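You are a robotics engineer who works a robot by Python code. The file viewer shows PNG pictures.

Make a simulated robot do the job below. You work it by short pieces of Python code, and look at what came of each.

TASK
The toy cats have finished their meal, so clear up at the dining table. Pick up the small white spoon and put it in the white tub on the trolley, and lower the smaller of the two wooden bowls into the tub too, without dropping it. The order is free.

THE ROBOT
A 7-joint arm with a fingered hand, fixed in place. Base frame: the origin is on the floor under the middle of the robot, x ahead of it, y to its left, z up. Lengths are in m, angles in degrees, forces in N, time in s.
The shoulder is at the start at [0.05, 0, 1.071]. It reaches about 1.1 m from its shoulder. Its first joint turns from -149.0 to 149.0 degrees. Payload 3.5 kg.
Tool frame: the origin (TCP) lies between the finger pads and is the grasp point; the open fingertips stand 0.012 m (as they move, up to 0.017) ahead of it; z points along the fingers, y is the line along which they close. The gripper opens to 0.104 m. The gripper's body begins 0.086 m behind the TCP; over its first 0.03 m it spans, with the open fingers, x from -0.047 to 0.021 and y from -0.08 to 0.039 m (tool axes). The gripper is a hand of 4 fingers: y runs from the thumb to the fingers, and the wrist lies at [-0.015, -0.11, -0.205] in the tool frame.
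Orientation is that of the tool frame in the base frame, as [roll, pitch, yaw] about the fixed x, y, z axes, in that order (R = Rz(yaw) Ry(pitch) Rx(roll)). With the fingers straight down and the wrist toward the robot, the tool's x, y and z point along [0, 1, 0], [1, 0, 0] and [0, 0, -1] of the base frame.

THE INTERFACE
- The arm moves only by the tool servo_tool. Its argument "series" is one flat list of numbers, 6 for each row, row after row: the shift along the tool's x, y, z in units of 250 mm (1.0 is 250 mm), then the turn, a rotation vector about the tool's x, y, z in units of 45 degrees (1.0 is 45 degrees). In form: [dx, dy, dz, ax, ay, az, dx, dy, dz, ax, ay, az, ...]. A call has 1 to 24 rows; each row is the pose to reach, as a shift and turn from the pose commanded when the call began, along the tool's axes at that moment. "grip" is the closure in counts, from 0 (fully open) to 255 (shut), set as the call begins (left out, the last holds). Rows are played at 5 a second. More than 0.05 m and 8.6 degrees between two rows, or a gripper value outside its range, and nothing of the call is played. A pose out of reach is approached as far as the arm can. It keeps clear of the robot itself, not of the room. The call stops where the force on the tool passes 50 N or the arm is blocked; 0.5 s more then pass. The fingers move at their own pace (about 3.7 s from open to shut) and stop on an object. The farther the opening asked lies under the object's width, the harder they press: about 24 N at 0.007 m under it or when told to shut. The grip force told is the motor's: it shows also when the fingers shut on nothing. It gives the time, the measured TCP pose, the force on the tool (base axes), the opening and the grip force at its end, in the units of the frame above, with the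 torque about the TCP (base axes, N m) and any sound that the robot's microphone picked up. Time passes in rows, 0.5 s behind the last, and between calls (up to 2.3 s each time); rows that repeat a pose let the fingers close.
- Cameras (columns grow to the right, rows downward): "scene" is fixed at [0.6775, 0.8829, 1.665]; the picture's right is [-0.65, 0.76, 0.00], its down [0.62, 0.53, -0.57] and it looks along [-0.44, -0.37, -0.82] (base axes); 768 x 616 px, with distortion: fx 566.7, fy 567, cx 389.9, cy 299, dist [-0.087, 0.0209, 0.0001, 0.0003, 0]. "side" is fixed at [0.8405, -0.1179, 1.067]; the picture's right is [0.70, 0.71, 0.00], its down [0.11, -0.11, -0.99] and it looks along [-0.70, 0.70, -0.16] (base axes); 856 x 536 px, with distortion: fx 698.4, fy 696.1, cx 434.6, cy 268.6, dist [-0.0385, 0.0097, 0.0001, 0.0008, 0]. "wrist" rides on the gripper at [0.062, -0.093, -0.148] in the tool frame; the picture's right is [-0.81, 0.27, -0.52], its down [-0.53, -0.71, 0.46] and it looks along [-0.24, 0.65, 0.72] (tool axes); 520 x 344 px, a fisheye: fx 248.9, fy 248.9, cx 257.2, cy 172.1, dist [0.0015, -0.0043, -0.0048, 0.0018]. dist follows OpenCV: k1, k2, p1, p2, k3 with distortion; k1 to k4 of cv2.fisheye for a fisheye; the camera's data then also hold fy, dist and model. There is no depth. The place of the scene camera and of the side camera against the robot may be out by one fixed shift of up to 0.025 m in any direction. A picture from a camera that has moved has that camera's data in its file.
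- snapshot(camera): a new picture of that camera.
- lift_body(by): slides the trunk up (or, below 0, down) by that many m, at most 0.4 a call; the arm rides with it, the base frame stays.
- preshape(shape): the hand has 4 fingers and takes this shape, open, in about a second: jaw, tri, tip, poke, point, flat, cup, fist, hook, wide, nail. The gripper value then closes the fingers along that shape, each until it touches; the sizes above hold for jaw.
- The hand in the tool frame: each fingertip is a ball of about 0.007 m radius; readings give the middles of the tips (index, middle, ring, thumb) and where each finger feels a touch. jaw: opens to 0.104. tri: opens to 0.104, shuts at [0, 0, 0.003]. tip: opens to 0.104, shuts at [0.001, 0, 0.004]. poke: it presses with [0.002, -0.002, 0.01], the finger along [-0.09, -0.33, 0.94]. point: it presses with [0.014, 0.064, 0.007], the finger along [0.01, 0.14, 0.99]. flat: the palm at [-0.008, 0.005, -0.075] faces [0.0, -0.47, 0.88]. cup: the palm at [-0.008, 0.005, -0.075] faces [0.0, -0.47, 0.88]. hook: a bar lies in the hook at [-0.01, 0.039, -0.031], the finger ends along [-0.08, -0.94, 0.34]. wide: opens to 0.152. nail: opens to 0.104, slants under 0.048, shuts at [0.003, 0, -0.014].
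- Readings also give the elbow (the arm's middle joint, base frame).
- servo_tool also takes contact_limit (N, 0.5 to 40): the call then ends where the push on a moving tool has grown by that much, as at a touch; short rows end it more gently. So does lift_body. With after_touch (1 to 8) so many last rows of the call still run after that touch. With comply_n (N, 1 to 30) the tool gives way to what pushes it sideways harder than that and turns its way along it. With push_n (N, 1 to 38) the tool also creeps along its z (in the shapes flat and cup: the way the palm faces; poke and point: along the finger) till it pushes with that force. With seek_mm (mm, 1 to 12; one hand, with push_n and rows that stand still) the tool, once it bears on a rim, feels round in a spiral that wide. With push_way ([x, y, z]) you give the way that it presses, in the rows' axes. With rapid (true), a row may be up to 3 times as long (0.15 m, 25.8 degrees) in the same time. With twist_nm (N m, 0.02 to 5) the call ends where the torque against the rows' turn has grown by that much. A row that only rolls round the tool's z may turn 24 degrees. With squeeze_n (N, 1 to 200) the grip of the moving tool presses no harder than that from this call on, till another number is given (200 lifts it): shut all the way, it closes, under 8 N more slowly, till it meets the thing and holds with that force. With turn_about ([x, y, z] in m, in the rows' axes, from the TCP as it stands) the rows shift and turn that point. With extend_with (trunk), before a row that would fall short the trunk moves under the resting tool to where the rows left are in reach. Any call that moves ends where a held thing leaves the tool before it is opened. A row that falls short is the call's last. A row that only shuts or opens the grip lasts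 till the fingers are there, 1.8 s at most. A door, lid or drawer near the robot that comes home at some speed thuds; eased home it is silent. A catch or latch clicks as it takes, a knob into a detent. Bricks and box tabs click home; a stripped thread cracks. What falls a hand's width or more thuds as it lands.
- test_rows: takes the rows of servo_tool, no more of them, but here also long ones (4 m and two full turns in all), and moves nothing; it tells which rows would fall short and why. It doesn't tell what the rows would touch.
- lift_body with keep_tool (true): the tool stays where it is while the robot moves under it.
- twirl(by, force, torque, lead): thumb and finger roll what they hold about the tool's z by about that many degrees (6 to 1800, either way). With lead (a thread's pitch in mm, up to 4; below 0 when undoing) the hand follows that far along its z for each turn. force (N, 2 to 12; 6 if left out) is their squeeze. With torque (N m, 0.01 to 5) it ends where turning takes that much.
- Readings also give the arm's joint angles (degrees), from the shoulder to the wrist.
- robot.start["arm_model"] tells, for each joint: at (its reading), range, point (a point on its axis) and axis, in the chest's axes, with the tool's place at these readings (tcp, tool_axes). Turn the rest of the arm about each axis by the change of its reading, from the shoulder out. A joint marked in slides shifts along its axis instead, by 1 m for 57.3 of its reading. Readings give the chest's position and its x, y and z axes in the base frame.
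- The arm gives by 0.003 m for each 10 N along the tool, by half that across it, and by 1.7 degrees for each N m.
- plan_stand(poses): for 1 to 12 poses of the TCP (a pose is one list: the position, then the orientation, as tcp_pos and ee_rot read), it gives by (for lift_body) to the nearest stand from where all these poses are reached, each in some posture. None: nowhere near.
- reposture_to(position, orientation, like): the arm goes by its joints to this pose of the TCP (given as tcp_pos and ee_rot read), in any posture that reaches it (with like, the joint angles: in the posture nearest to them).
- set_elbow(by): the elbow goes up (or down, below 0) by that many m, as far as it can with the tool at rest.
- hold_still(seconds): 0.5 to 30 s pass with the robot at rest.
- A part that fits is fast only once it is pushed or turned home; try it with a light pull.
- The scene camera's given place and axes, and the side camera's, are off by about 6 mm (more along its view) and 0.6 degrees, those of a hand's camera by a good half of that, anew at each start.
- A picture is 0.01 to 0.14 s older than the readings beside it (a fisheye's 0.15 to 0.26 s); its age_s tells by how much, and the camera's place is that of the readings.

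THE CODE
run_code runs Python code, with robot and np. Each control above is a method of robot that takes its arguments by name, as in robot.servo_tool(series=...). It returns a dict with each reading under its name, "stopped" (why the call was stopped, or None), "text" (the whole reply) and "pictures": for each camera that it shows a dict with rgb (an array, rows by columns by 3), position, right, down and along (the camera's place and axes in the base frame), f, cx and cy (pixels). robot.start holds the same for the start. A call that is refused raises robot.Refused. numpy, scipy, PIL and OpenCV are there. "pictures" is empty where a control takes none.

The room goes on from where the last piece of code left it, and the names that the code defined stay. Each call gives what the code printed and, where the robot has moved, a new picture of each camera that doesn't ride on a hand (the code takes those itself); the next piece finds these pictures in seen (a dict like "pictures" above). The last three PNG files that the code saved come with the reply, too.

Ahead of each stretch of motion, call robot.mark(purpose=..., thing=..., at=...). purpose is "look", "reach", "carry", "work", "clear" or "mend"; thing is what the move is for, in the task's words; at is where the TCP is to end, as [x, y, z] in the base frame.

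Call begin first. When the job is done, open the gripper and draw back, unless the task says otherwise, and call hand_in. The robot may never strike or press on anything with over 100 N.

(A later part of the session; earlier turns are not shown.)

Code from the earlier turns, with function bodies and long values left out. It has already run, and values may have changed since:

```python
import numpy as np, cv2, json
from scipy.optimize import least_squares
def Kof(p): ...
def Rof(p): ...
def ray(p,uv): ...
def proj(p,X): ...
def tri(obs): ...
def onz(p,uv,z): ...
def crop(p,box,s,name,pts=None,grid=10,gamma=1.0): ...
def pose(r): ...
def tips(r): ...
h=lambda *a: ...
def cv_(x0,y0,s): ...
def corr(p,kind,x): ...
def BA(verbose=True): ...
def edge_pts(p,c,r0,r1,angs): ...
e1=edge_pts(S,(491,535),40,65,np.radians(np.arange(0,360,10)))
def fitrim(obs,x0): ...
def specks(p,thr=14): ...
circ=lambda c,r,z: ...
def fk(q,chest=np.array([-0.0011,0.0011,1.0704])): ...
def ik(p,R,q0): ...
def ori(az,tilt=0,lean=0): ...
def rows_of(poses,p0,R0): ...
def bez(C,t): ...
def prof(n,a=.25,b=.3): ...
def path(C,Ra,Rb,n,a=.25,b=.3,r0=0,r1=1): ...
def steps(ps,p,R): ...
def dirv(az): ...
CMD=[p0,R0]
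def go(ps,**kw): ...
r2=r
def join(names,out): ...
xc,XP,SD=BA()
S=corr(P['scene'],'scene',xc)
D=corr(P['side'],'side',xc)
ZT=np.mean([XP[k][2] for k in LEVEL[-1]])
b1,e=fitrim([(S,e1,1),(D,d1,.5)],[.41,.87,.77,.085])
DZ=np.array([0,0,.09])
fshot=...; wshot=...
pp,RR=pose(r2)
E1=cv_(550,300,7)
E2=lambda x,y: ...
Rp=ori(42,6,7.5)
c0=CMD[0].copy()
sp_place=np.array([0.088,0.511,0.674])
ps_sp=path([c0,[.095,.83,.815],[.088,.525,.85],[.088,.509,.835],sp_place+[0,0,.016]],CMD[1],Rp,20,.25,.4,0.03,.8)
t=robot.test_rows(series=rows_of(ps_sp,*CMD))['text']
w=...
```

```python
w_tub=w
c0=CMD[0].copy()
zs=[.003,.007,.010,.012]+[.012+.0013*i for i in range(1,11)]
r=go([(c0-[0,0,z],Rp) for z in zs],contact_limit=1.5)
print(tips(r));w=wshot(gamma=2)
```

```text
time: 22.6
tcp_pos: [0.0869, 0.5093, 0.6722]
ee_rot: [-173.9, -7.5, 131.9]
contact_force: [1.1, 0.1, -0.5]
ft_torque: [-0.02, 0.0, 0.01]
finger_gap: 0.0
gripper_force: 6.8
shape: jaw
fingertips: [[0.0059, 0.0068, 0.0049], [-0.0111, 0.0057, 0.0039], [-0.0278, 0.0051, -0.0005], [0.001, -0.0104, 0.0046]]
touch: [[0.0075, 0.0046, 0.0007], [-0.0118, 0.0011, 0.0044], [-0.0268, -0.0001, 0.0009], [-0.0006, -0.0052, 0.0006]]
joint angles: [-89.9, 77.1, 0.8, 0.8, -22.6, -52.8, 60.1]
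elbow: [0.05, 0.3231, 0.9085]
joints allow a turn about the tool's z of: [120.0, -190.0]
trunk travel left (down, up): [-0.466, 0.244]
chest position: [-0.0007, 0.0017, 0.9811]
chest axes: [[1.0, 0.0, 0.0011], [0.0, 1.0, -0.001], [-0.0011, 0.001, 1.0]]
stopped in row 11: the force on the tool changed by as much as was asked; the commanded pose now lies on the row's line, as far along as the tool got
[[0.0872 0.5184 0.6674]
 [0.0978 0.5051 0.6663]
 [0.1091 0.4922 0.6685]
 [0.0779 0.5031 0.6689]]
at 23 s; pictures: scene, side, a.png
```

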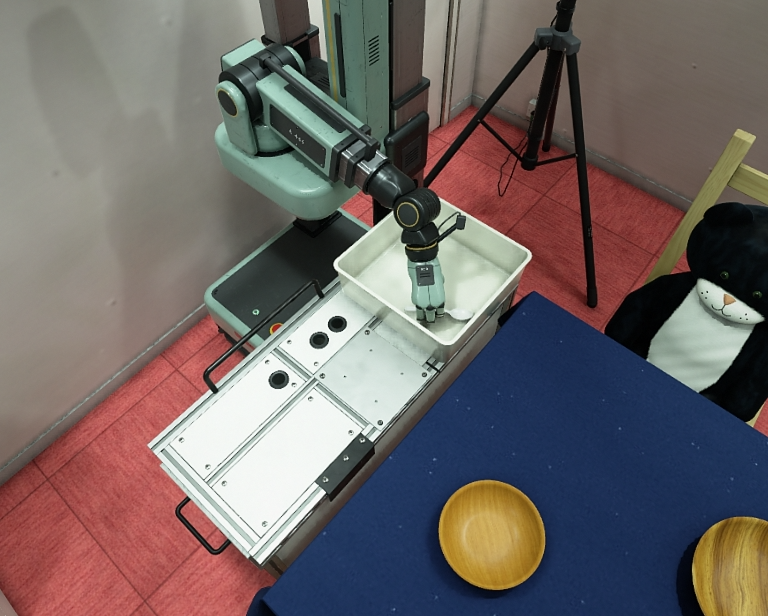

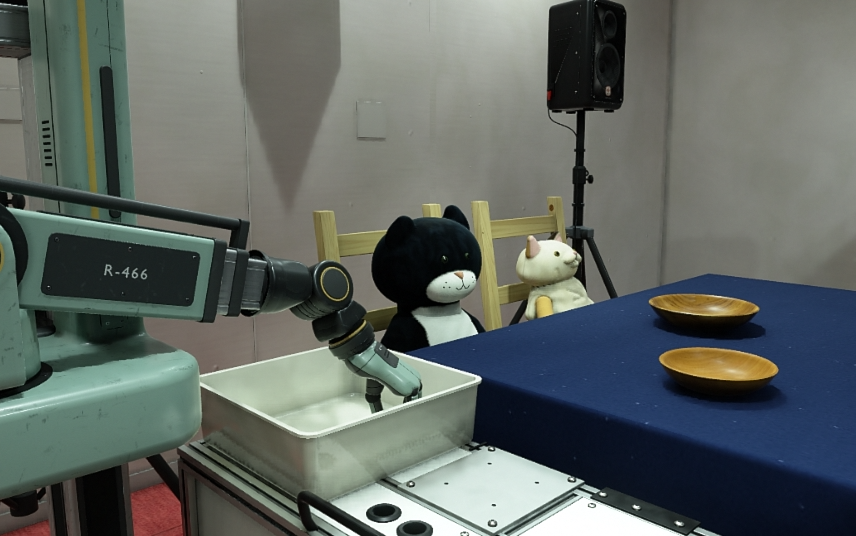

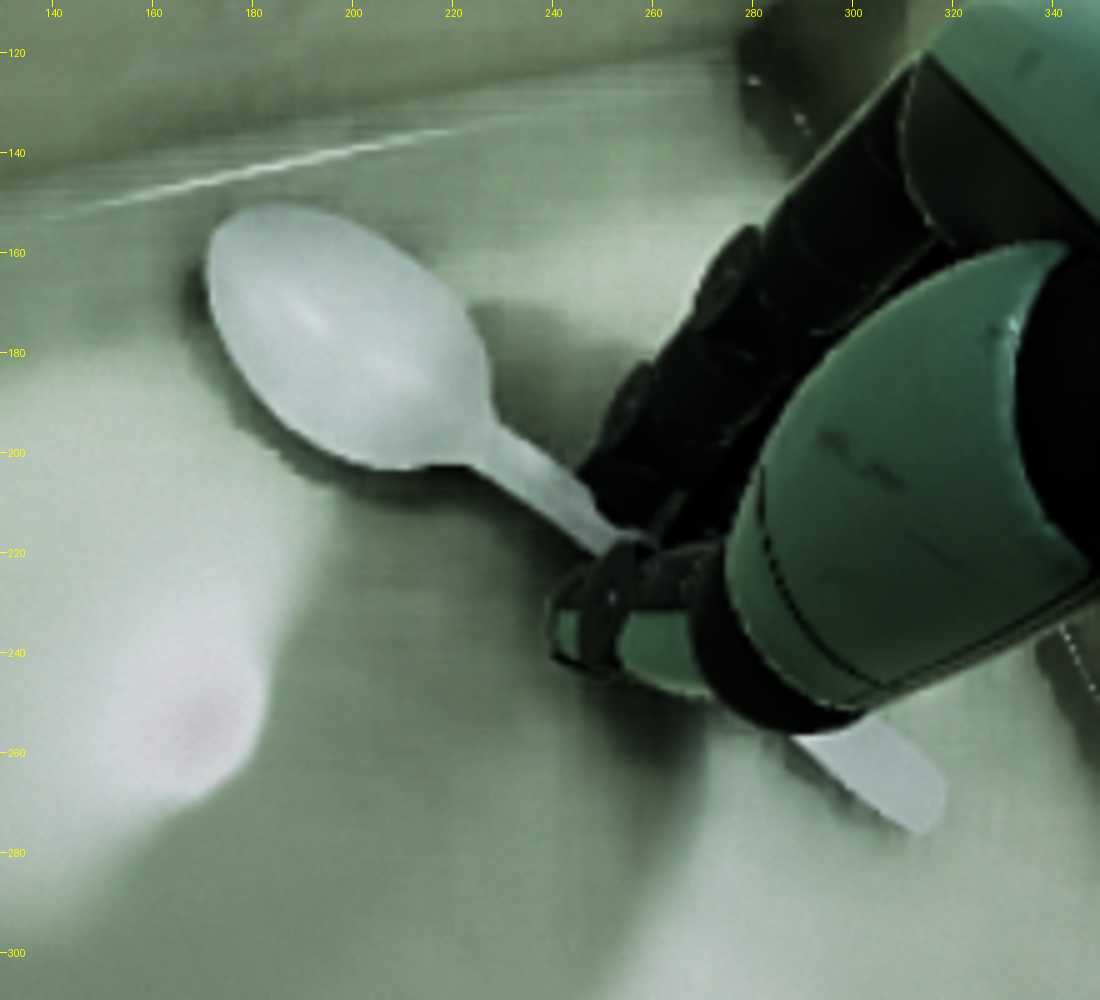

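```python
ZF=0.6593
CMD[:]=[np.array([.0864,.5096,.6725]),Rp]
c0=CMD[0].copy();up=c0+[.004,.004,.095]
ps=[(c0+[0,0,z],Rp) for z in(.001,.0018,.0026,.0035)]+path([c0+[0,0,.0035],c0+[0,0,.06],up],Rp,Rp,7,.4,.3)
t=robot.test_rows(series=rows_of(ps,*CMD))['text'];print(t)
if t.startswith('every row'):
    robot.mark(purpose='clear',thing='small white spoon',at=[float(v) for v in up])
    r=go(ps,grip=196);r4=r
    w=wshot(box=(0,0,520,344),s=3,gamma=1.5);D4=fshot('side',CMD[0]+[0,0,.04],65,8,'b.png',tips(r))
    S4=corr(robot.snapshot(camera='scene')['pictures']['scene'],'scene',xc)
    e1n=edge_pts(S4,(491,535),40,65,np.radians(np.arange(0,360,10)))
    def circfit(p,pts,z):
        X=np.array([onz(p,q,z)[:2] for q in pts]);s=least_squares(lambda v:np.linalg.norm(X-v[:2],axis=1)-v[2],np.r_[X.mean(0),.08],loss='soft_l1',f_scale=.001);return s.x
    print(circfit(S,e1,b1[2]),circfit(S4,e1n,b1[2]))
```

```text
every row is in reach
fingertips at the last pose, as now bent (base frame): [[0.091, 0.523, 0.763], [0.102, 0.509, 0.762], [0.113, 0.496, 0.763], [0.082, 0.508, 0.765]]
time: 25.2
tcp_pos: [0.0914, 0.5136, 0.7689]
ee_rot: [-173.9, -7.6, 131.9]
contact_force: [0.6, -0.3, 0.6]
ft_torque: [0.01, -0.02, 0.02]
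finger_gap: 0.0242
gripper_force: 0.0
shape: jaw
fingertips: [[0.006, 0.0194, 0.0034], [-0.0114, 0.0196, 0.0046], [-0.0277, 0.0189, 0.0009], [0.0004, -0.0198, 0.0029]]
joint angles: [-89.2, 90.0, 0.6, 0.6, -19.4, -64.5, 54.0]
elbow: [0.0529, 0.3201, 0.98]
joints allow a turn about the tool's z of: [80.0, -10.0]
trunk travel left (down, up): [-0.466, 0.244]
chest position: [-0.0007, 0.0017, 0.9812]
chest axes: [[1.0, 0.0, 0.0011], [0.0, 1.0, -0.0011], [-0.0011, 0.0011, 1.0]]
[0.4094 0.8584 0.0812] [0.408  0.8583 0.0812]
at 25 s; pictures: scene, side, a.png, b.png
```

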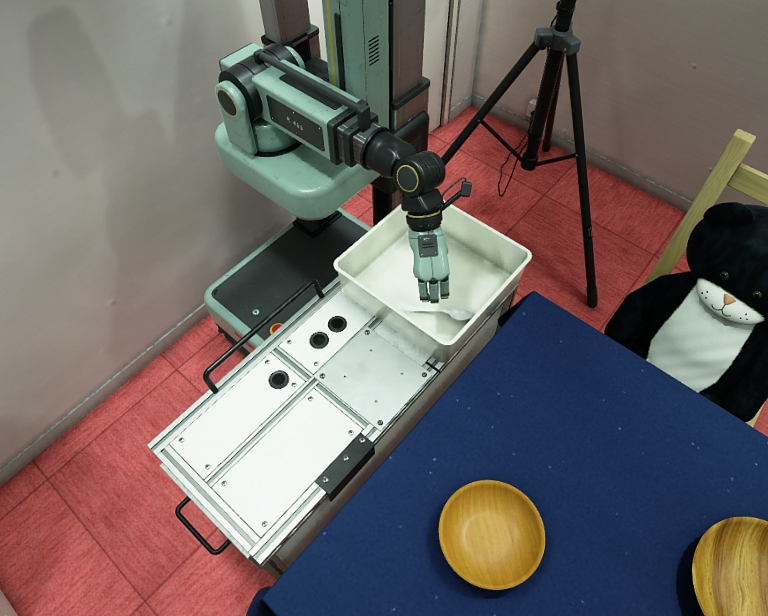

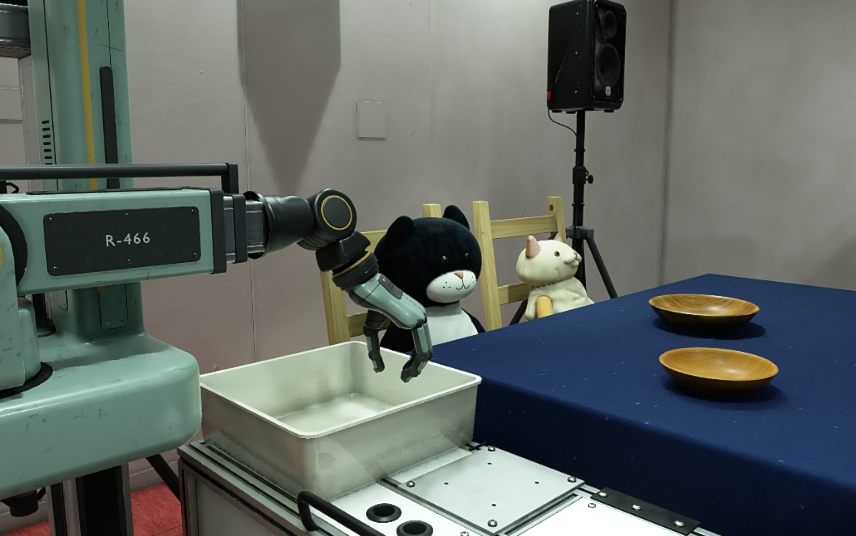

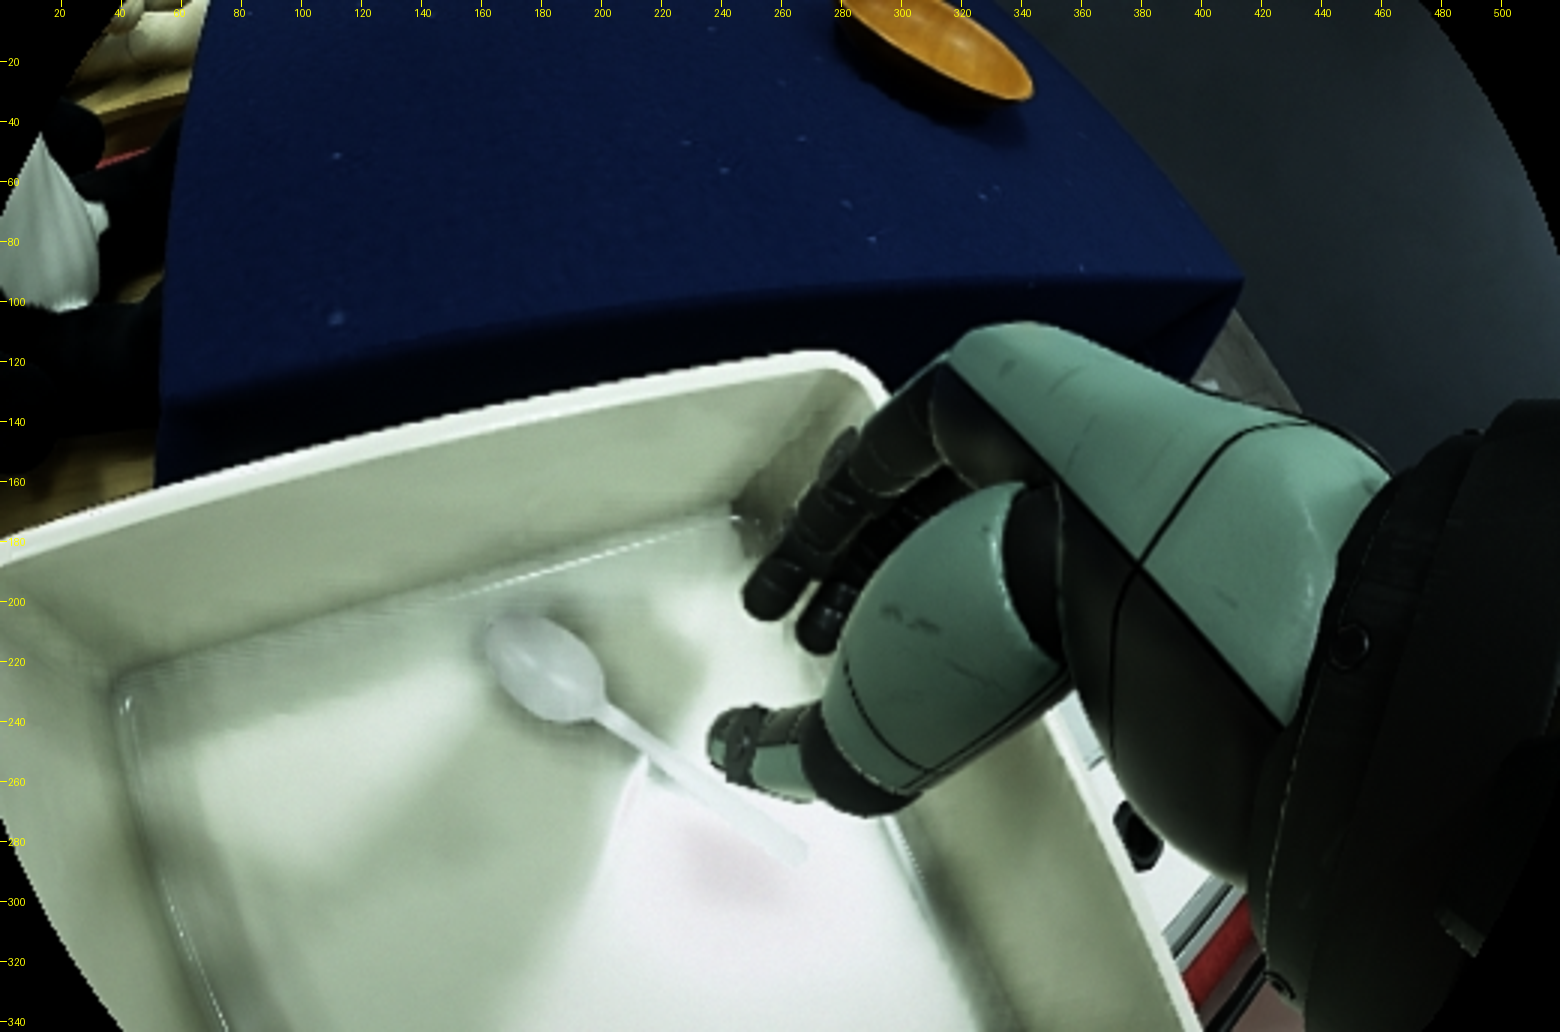

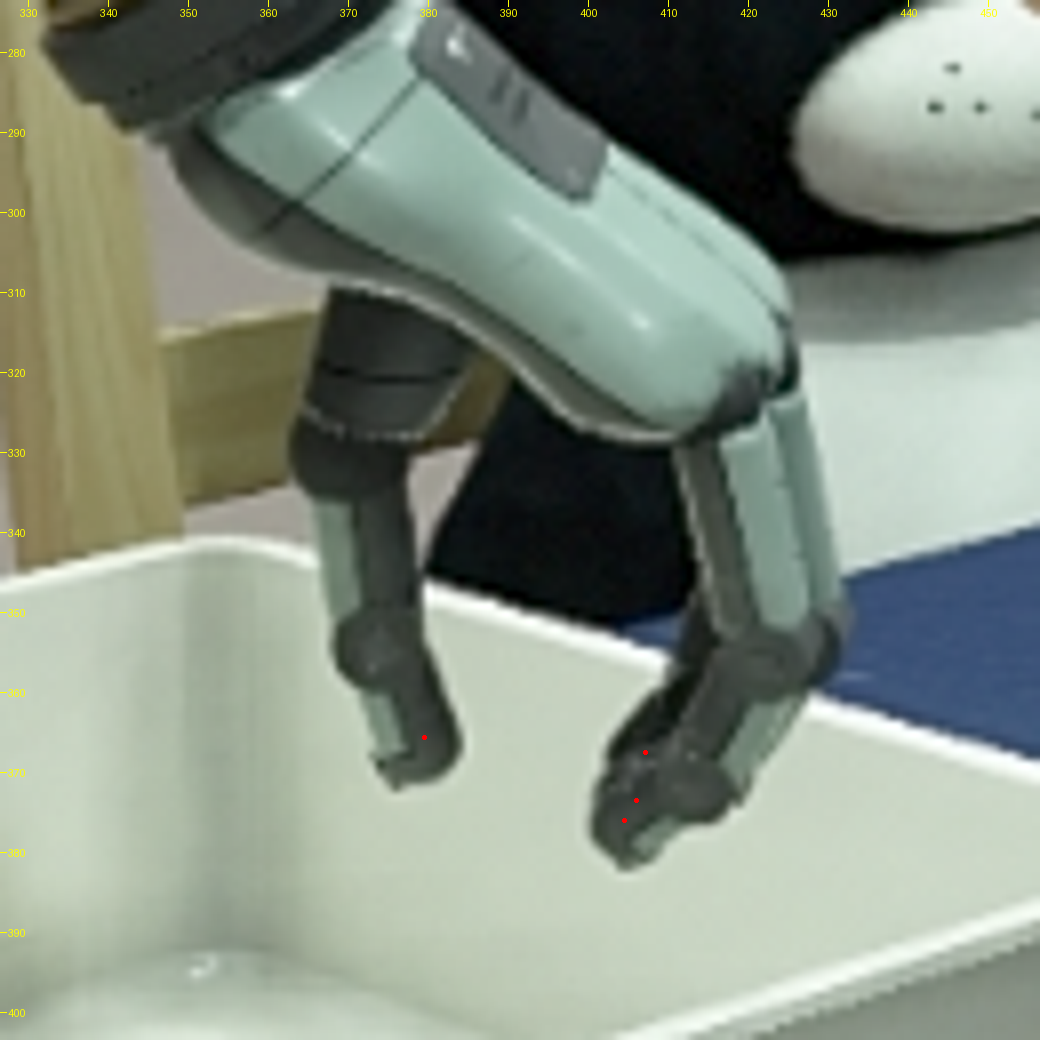

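```python
pp,RR=pose(r4);cc=proj(D4,CMD[0]+[0,0,.04])[0].astype(int);E=cv_(cc[0]-65,cc[1]-65,8)
def onx(p,uv,x):
    o,d=ray(p,uv);o=RR.T@(o-pp);d=RR.T@d;return o+d*(x-o[0])/d[0]
HP={}
for nme,q,x in[('ring nail',(630,870),-.028),('ring nail2',(655,858),-.028),('ring dip',(715,821),-.033),('mid dip',(742,802),-.014),('mid pip',(838,672),-.014),('mid pip2',(852,615),-.005),('mid mcp',(797,335),-.010),('back',(775,262),-.005),('back2',(610,145),-.005),('thumb nail',(388,787),0)]:
    X=onx(D4,E(*q),x);HP[nme]=X;print(nme,X,'out,up at 44:',(ori(0,44)@X)[[0,2]],' at 40:',(ori(0,40)@X)[[0,2]])
print('spoon ends',onz(w,(800/3,860/3),ZF+.003),onz(w,(495/3,620/3),ZF+.01))
b1[:2]=[.408,.8583]
for az in(-40,-45,-50,-55,-60):
    print(az,ik(np.r_[b1[:2],ZT+.027]+dirv(az)*.072+DZ,ori(az,43),np.array([-65,85,12,12,0,-90,140])).round(2))
```

```text
ring nail [-0.028   0.0206  0.01  ] out,up at 44: [ 0.0079 -0.0215]  at 40: [ 0.0094 -0.0209]
ring nail2 [-0.028   0.0247  0.0071] out,up at 44: [ 0.0128 -0.0223]  at 40: [ 0.0144 -0.0214]
ring dip [-0.033   0.0347 -0.0036] out,up at 44: [ 0.0274 -0.0215]  at 40: [ 0.0289 -0.0195]
mid dip [-0.014   0.0382  0.0013] out,up at 44: [ 0.0266 -0.0275]  at 40: [ 0.0284 -0.0256]
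mid pip [-0.014   0.0526 -0.0255] out,up at 44: [ 0.0555 -0.0182]  at 40: [ 0.0566 -0.0143]
mid pip2 [-0.005   0.0537 -0.0325] out,up at 44: [ 0.0613 -0.0139]  at 40: [ 0.0621 -0.0096]
mid mcp [-0.01    0.0395 -0.0853] out,up at 44: [0.0877 0.0339]  at 40: [0.0851 0.04  ]
back [-0.005   0.0343 -0.0963] out,up at 44: [0.0915 0.0454]  at 40: [0.0881 0.0517]
back2 [-0.005   0.0043 -0.1141] out,up at 44: [0.0823 0.0791]  at 40: [0.0766 0.0846]
thumb nail [ 0.     -0.0255  0.0131] out,up at 44: [-0.0275  0.0083]  at 40: [-0.028   0.0063]
spoon ends [0.1204 0.4491 0.6623] [0.0483 0.5732 0.6693]
-40 [-59.48  90.16  13.89  13.89   5.87 -89.19  99.45]
-45 [-59.72  90.16  13.58  13.58   5.76 -88.66 104.66]
-50 [-60.03  90.16  13.27  13.27   5.59 -88.13 109.94]
-55 [-60.4   90.16  12.99  12.99   5.38 -87.61 115.3 ]
-60 [-60.84  90.17  12.72  12.72   5.11 -87.11 120.72]
at 25 s; pictures: none, as the robot has not moved
```

```python
AZ=-53;Rb=ori(AZ,42)
gb=np.r_[b1[:2],ZT+.027]+dirv(AZ)*.0725+Rb[:,0]*.004
wall=dirv(AZ)*np.sin(np.radians(33))+np.array([0,0,np.cos(np.radians(33))])
preb=gb-Rb[:,1]*.003+wall*.04
CMD[0]=np.array([.0909,.5136,.7682])
c0=CMD[0].copy()
ps=path([c0,c0+[.03,.03,.06],preb+wall*.05+[-.05,-.02,0],preb],CMD[1],Rb,19,.22,.3,0.02,.97)
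print(steps(ps,*CMD),gb,preb)
for p_,R_ in ps: print(p_,'low',min((p_+R_@X)[2] for X in HP.values()).round(3))
t=robot.test_rows(series=rows_of(ps+[(gb,Rb)],*CMD))['text'];print(t)
if t.startswith('every row') and steps(ps,*CMD)[1]<8.5:
    robot.mark(purpose='reach',thing='smaller wooden bowl',at=[float(v) for v in gb])
    r=go(ps,grip=204);r5=r
    pts=np.r_[circ(b1,b1[3],b1[2]),tips(r)]
    w5=wshot(box=(0,0,520,344),s=3,pts=pts);D5=fshot('side',gb+[0,0,.02],75,7,'b.png',pts);S5=fshot('scene',gb,75,7,'c.png',pts)
```

```text
(np.float64(0.031002386175457603), np.float64(6.682728793377546)) [0.4548 0.8028 0.7583] [0.4666 0.7872 0.7938]
[0.0937 0.5162 0.7726] low 0.757
[0.1041 0.5246 0.7822] low 0.766
[0.1225 0.5383 0.7921] low 0.775
[0.146  0.555  0.8003] low 0.782
[0.1709 0.5725 0.8065] low 0.787
[0.1961 0.5899 0.8111] low 0.79
[0.2214 0.6074 0.8146] low 0.793
[0.2469 0.6249 0.8172] low 0.795
[0.2724 0.6425 0.819 ] low 0.796
[0.2978 0.6601 0.82  ] low 0.796
[0.3233 0.6779 0.8202] low 0.797
[0.3486 0.6957 0.8197] low 0.796
[0.3739 0.7136 0.8183] low 0.793
[0.3989 0.7317 0.8158] low 0.79
[0.4222 0.7491 0.8121] low 0.786
[0.4419 0.7645 0.8073] low 0.781
[0.4562 0.7767 0.8016] low 0.775
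[0.4643 0.7845 0.7962] low 0.77
[0.4666 0.7872 0.7938] low 0.767
every row is in reach
fingertips at the last pose, as now bent (base frame): [[0.467, 0.797, 0.741], [0.453, 0.787, 0.741], [0.441, 0.775, 0.744], [0.445, 0.816, 0.768]]
time: 29.5
tcp_pos: [0.4677, 0.7857, 0.7913]
ee_rot: [-138.0, 0.3, 37.0]
contact_force: [0.9, -0.6, -0.9]
ft_torque: [0.0, 0.02, 0.02]
finger_gap: 0.022
gripper_force: 0.1
shape: jaw
fingertips: [[0.0059, 0.0174, 0.0046], [-0.0106, 0.0177, 0.0046], [-0.0281, 0.0176, -0.0004], [0.0001, -0.0185, 0.003]]
joint angles: [-59.0, 92.6, 13.1, 13.1, 4.7, -90.9, 112.2]
elbow: [0.4403, 0.6471, 1.0169]
joints allow a turn about the tool's z of: [0.0, -190.0]
trunk travel left (down, up): [-0.466, 0.244]
chest position: [-0.0009, 0.0012, 0.9812]
chest axes: [[1.0, 0.0, 0.0005], [0.0, 1.0, -0.0015], [-0.0005, 0.0015, 1.0]]
at 29 s; pictures: scene, side, a.png, b.png, c.png
```

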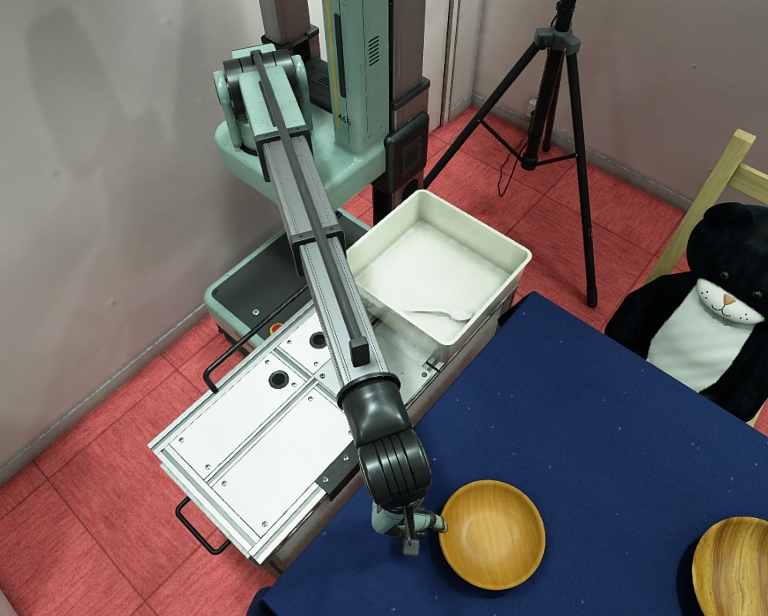

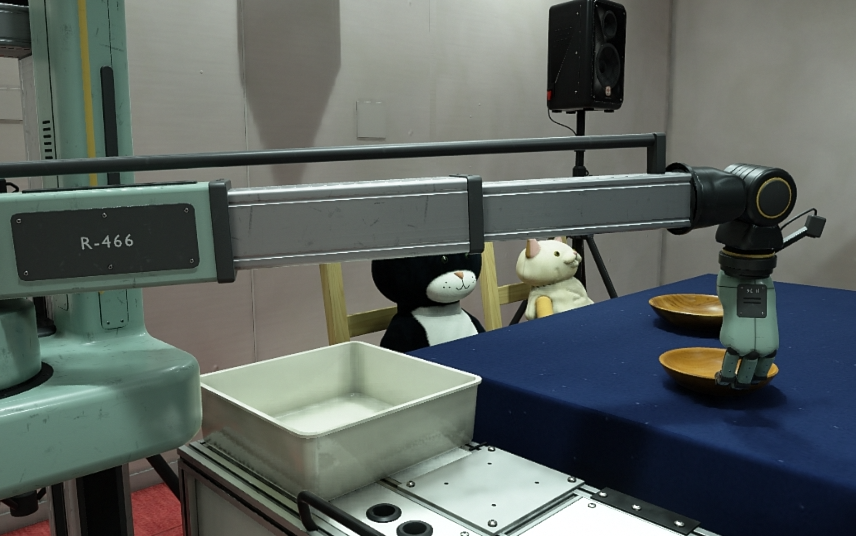

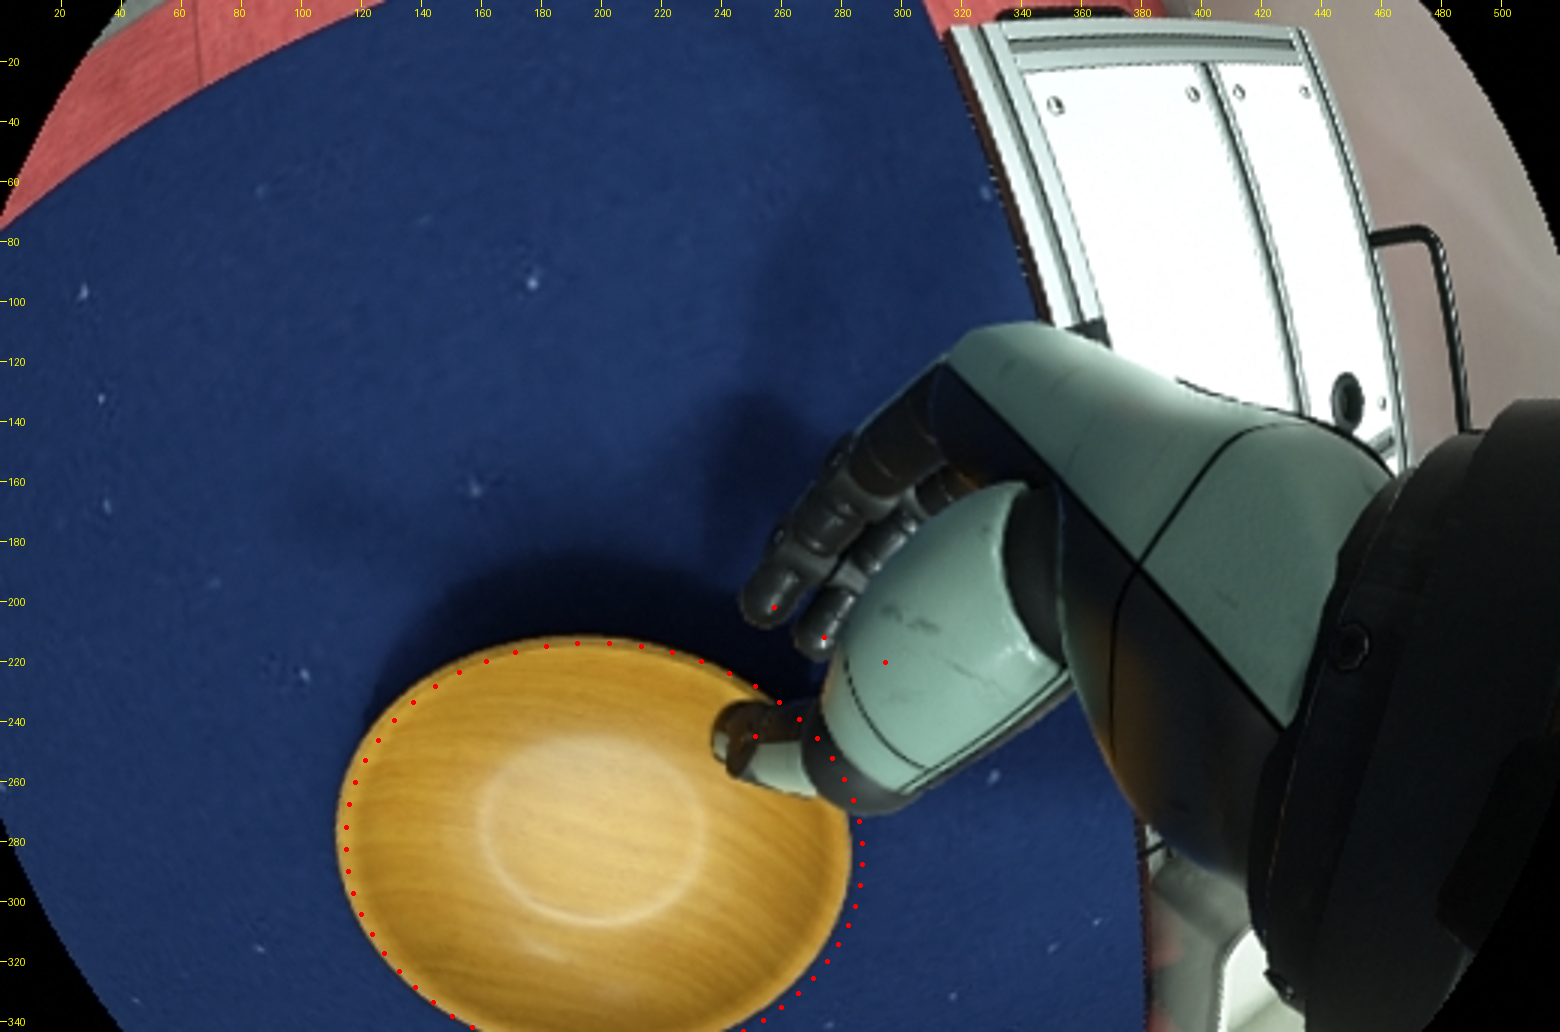

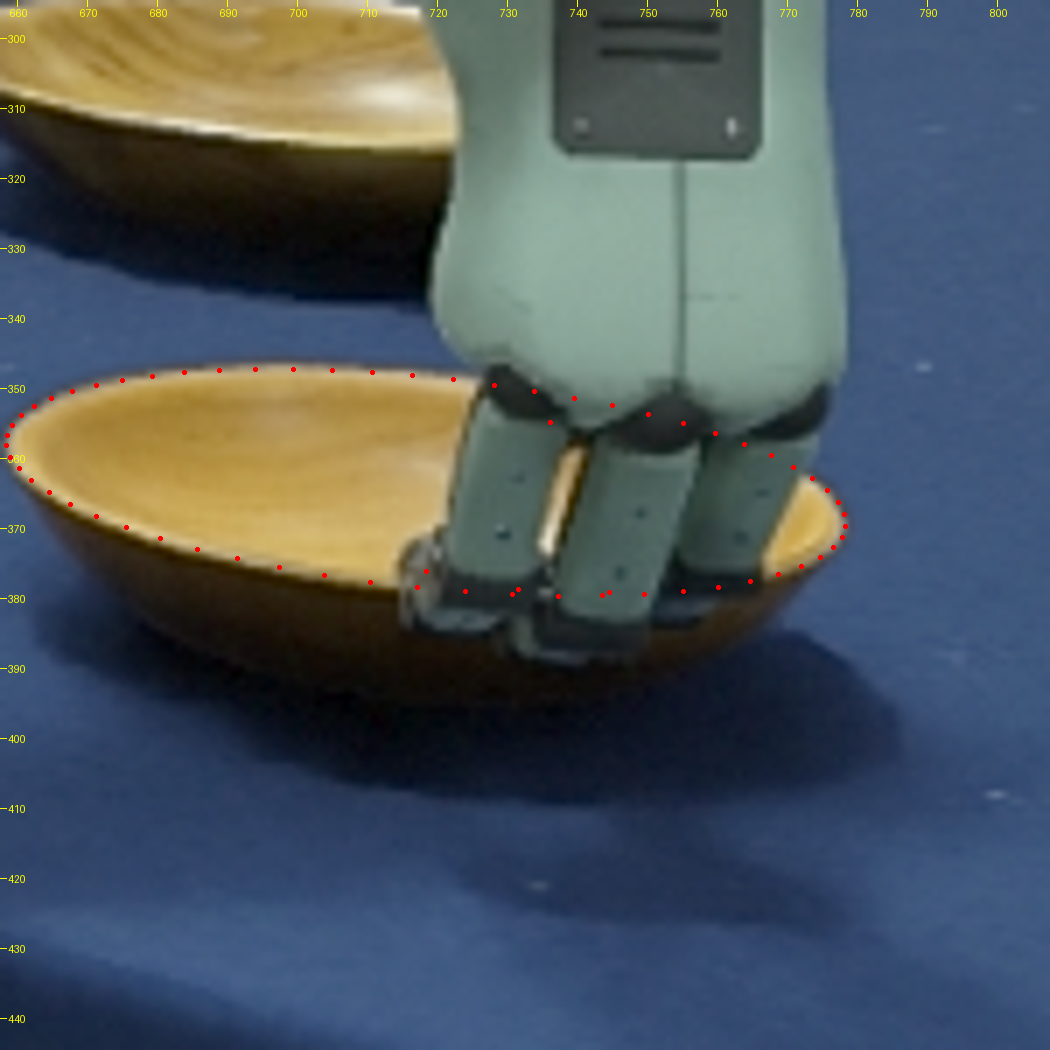

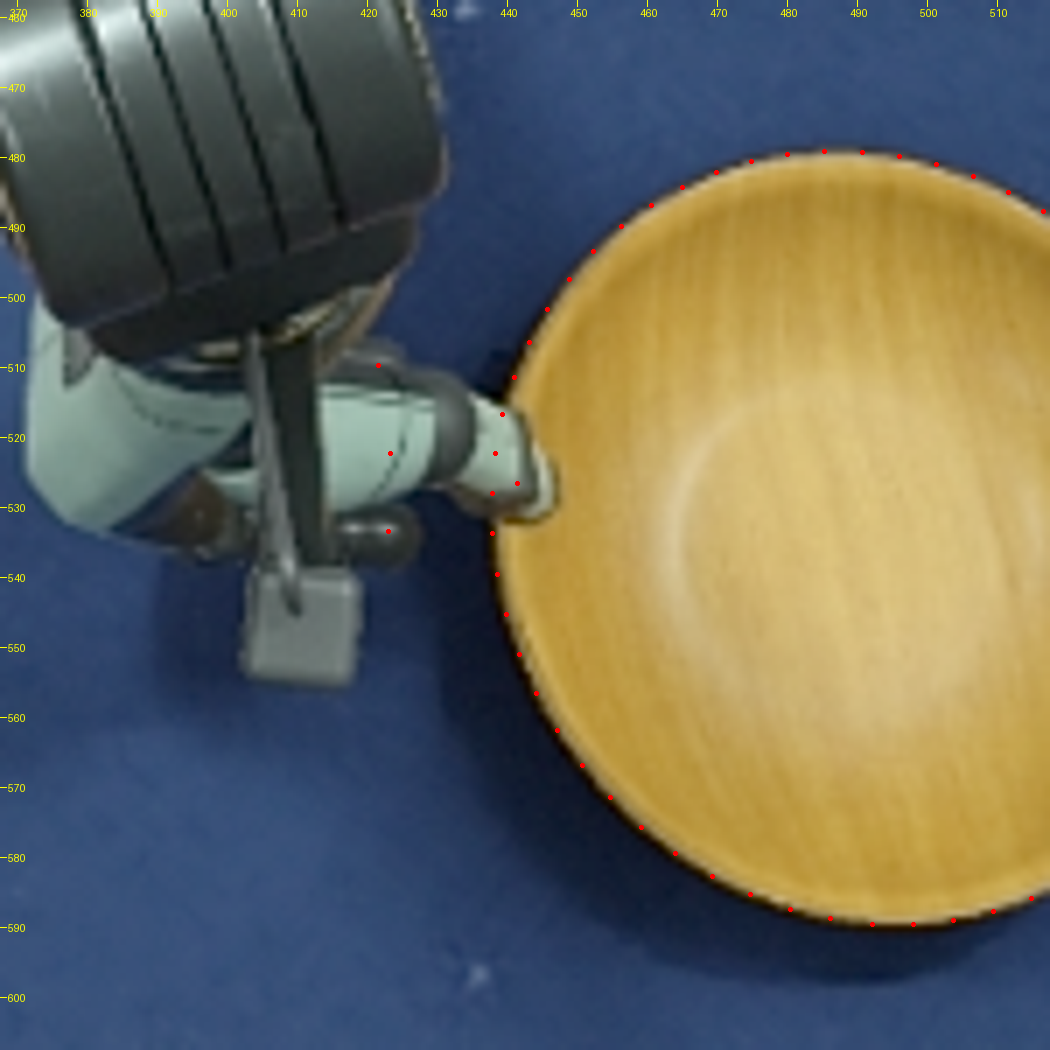

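```python
CMD[0]=np.array([.4677,.7862,.7916])
b1[:2]=[.4088,.8587]
gb=np.r_[b1[:2],ZT+.027]+dirv(AZ)*.0725+Rb[:,0]*.004
a=gb-Rb[:,1]*.003
ps=path([CMD[0],a+wall*.025,a],Rb,Rb,10,.2,.3)
robot.mark(purpose='reach',thing='smaller wooden bowl',at=[float(v) for v in gb])
r=go(ps,contact_limit=3)
def rh(X): X=np.atleast_2d(X);return np.c_[np.linalg.norm(X[:,:2]-b1[:2],axis=1),X[:,2]-ZT]
print(a,rh(tips(r)))
pts=np.r_[circ(b1,b1[3],b1[2]),tips(r)]
w5=wshot(box=(60,100,360,344),s=4,pts=pts);D5=fshot('side',gb+[0,0,.0],75,7,'b.png',pts,gamma=.55)
```

```text
time: 32.0
tcp_pos: [0.4541, 0.8063, 0.7621]
ee_rot: [-138.0, 0.2, 36.9]
contact_force: [0.4, -0.9, 0.0]
ft_torque: [0.01, -0.01, 0.03]
finger_gap: 0.022
gripper_force: 0.0
shape: jaw
fingertips: [[0.0059, 0.0174, 0.0046], [-0.0106, 0.0177, 0.0046], [-0.0281, 0.0176, -0.0004], [0.0001, -0.0185, 0.003]]
joint angles: [-60.4, 90.6, 13.3, 13.3, 4.6, -88.7, 113.4]
elbow: [0.4236, 0.6663, 0.9894]
joints allow a turn about the tool's z of: [0.0, -190.0]
trunk travel left (down, up): [-0.466, 0.244]
chest position: [-0.0009, 0.0012, 0.9812]
chest axes: [[1.0, 0.0, 0.0005], [0.0, 1.0, -0.0016], [-0.0005, 0.0016, 1.0]]
[0.4543 0.805  0.7603] [[0.0797 0.0158]
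 [0.0794 0.0156]
 [0.0857 0.0195]
 [0.0536 0.041 ]]
at 32 s; pictures: scene, side, a.png, b.png
```

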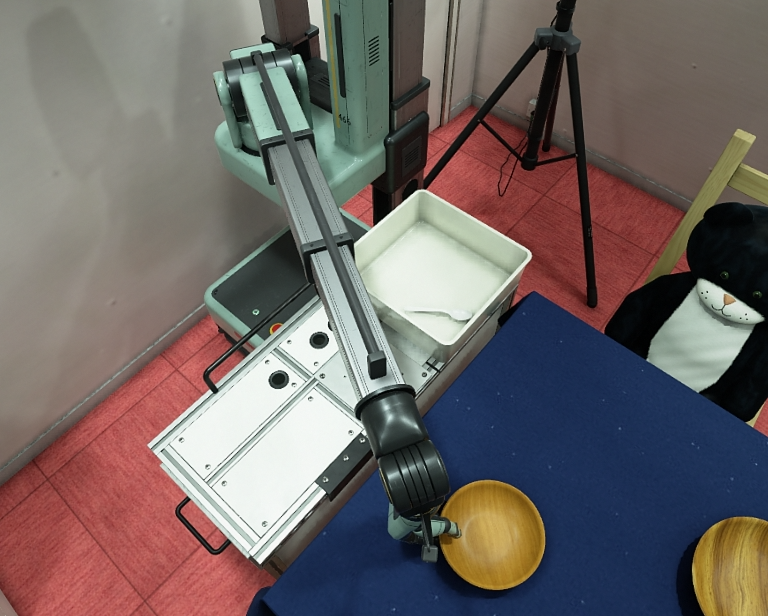

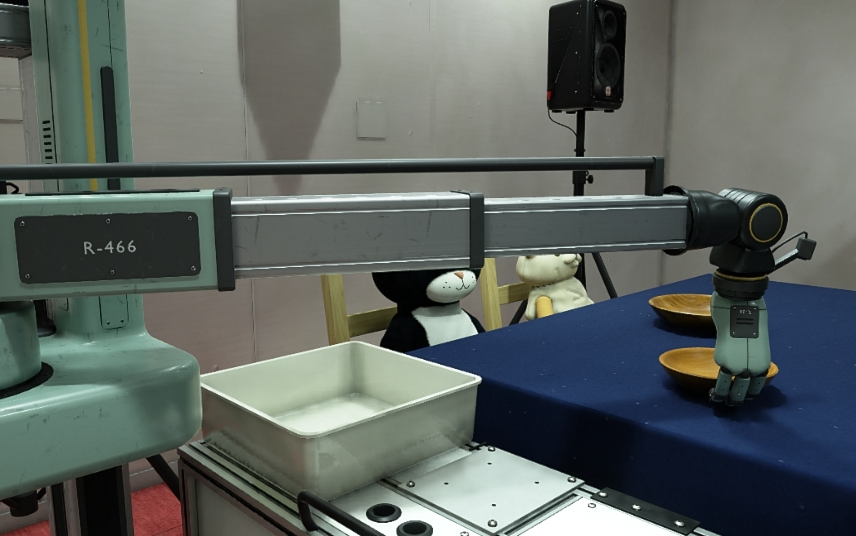

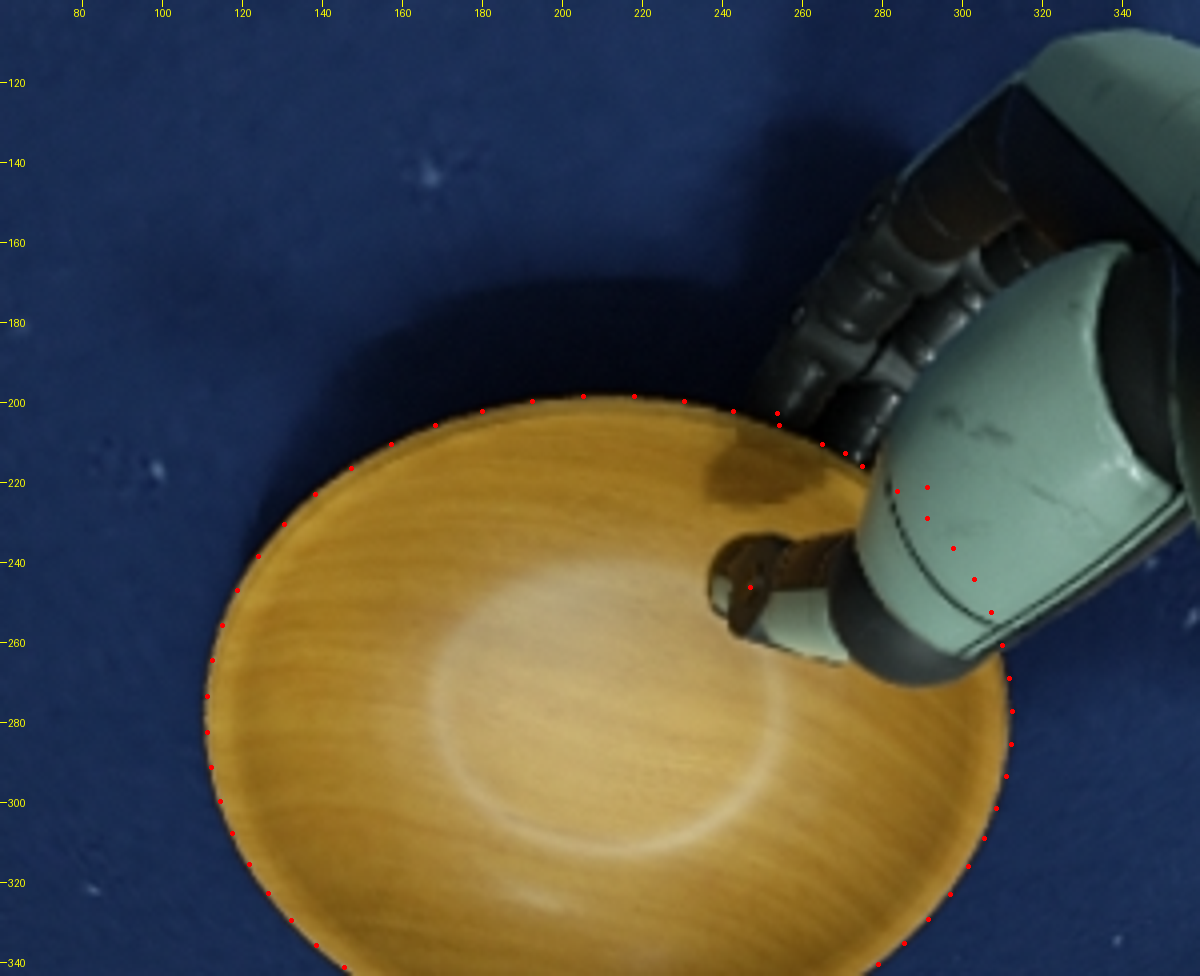

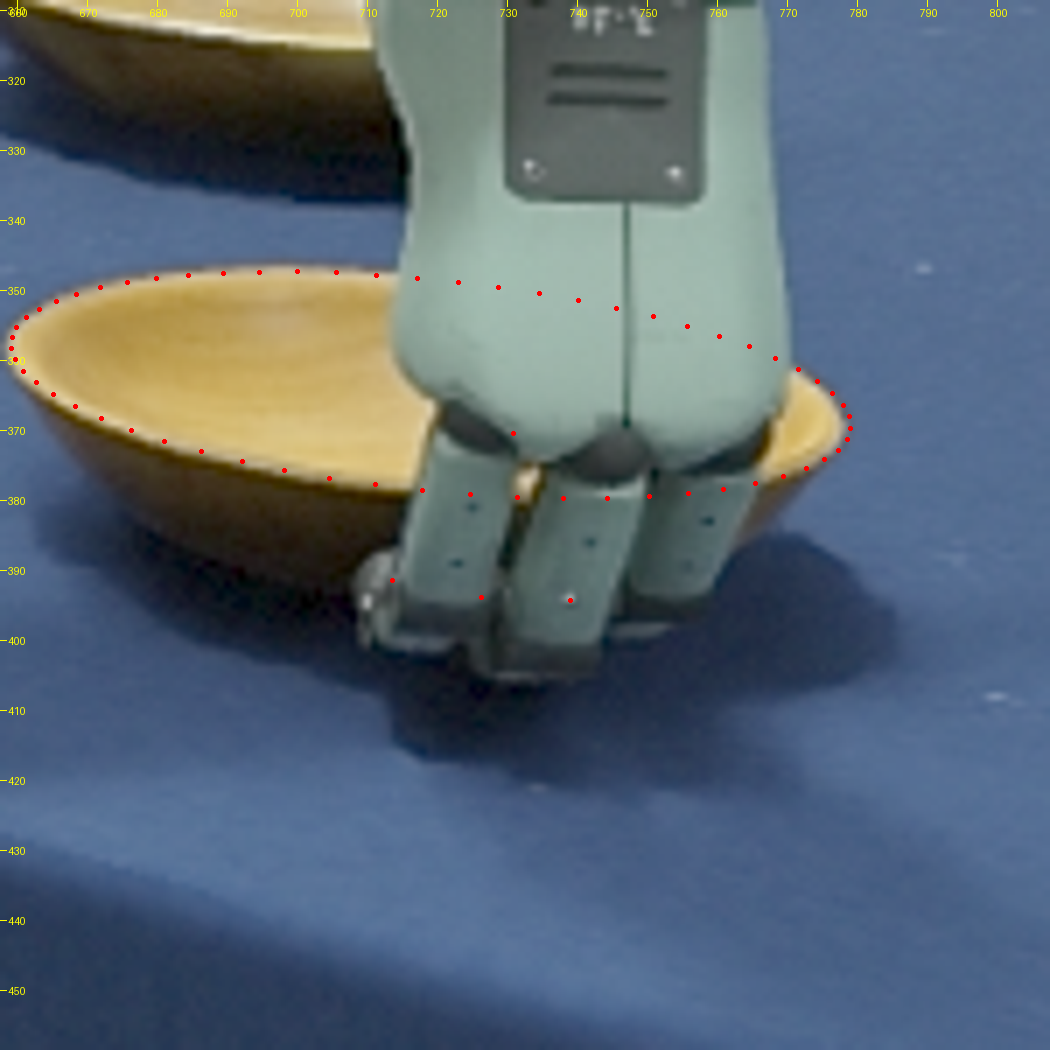

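```python
CMD[0]=np.array([.4542,.8058,.7616])
c0=CMD[0].copy()
ps=[(c0+(gb-c0)*f,Rb) for f in(.55,1,1,1,1,1,1)]
r=go(ps,grip=255,squeeze_n=24)
print(rh(tips(r)))
pts=np.r_[circ(b1,b1[3],b1[2]),tips(r)]
w5=wshot(box=(60,100,360,344),s=4,pts=pts);D5=fshot('side',gb+[0,0,.0],80,7,'b.png',pts,gamma=.55)
```

```text
time: 33.7
tcp_pos: [0.4555, 0.8041, 0.7574]
ee_rot: [-138.2, 0.2, 37.1]
contact_force: [0.3, 0.6, 0.3]
mean force: [-0.08, 0.0, -0.01]
ft_torque: [-0.05, -0.04, 0.01]
finger_gap: 0.0
gripper_force: 24.3
shape: jaw
fingertips: [[0.0048, 0.0062, 0.0037], [-0.0126, 0.0038, 0.0029], [-0.0264, -0.0013, -0.0006], [0.0004, -0.0079, 0.0018]]
touch: [[0.0055, 0.0018, 0.0052], [-0.0093, -0.0014, 0.0033], [-0.0252, -0.0064, 0.0], [0.0019, -0.0029, 0.0026]]
joint angles: [-60.3, 90.3, 13.3, 13.3, 4.5, -88.5, 113.3]
elbow: [0.4285, 0.6621, 0.9841]
joints allow a turn about the tool's z of: [0.0, -190.0]
trunk travel left (down, up): [-0.466, 0.244]
chest position: [-0.0009, 0.0013, 0.9812]
chest axes: [[1.0, 0.0, 0.0005], [0.0, 1.0, -0.0016], [-0.0005, 0.0016, 1.0]]
[[0.0744 0.0192]
 [0.0731 0.0215]
 [0.0745 0.0275]
 [0.0648 0.0301]]
at 34 s; pictures: scene, side, a.png, b.png
```

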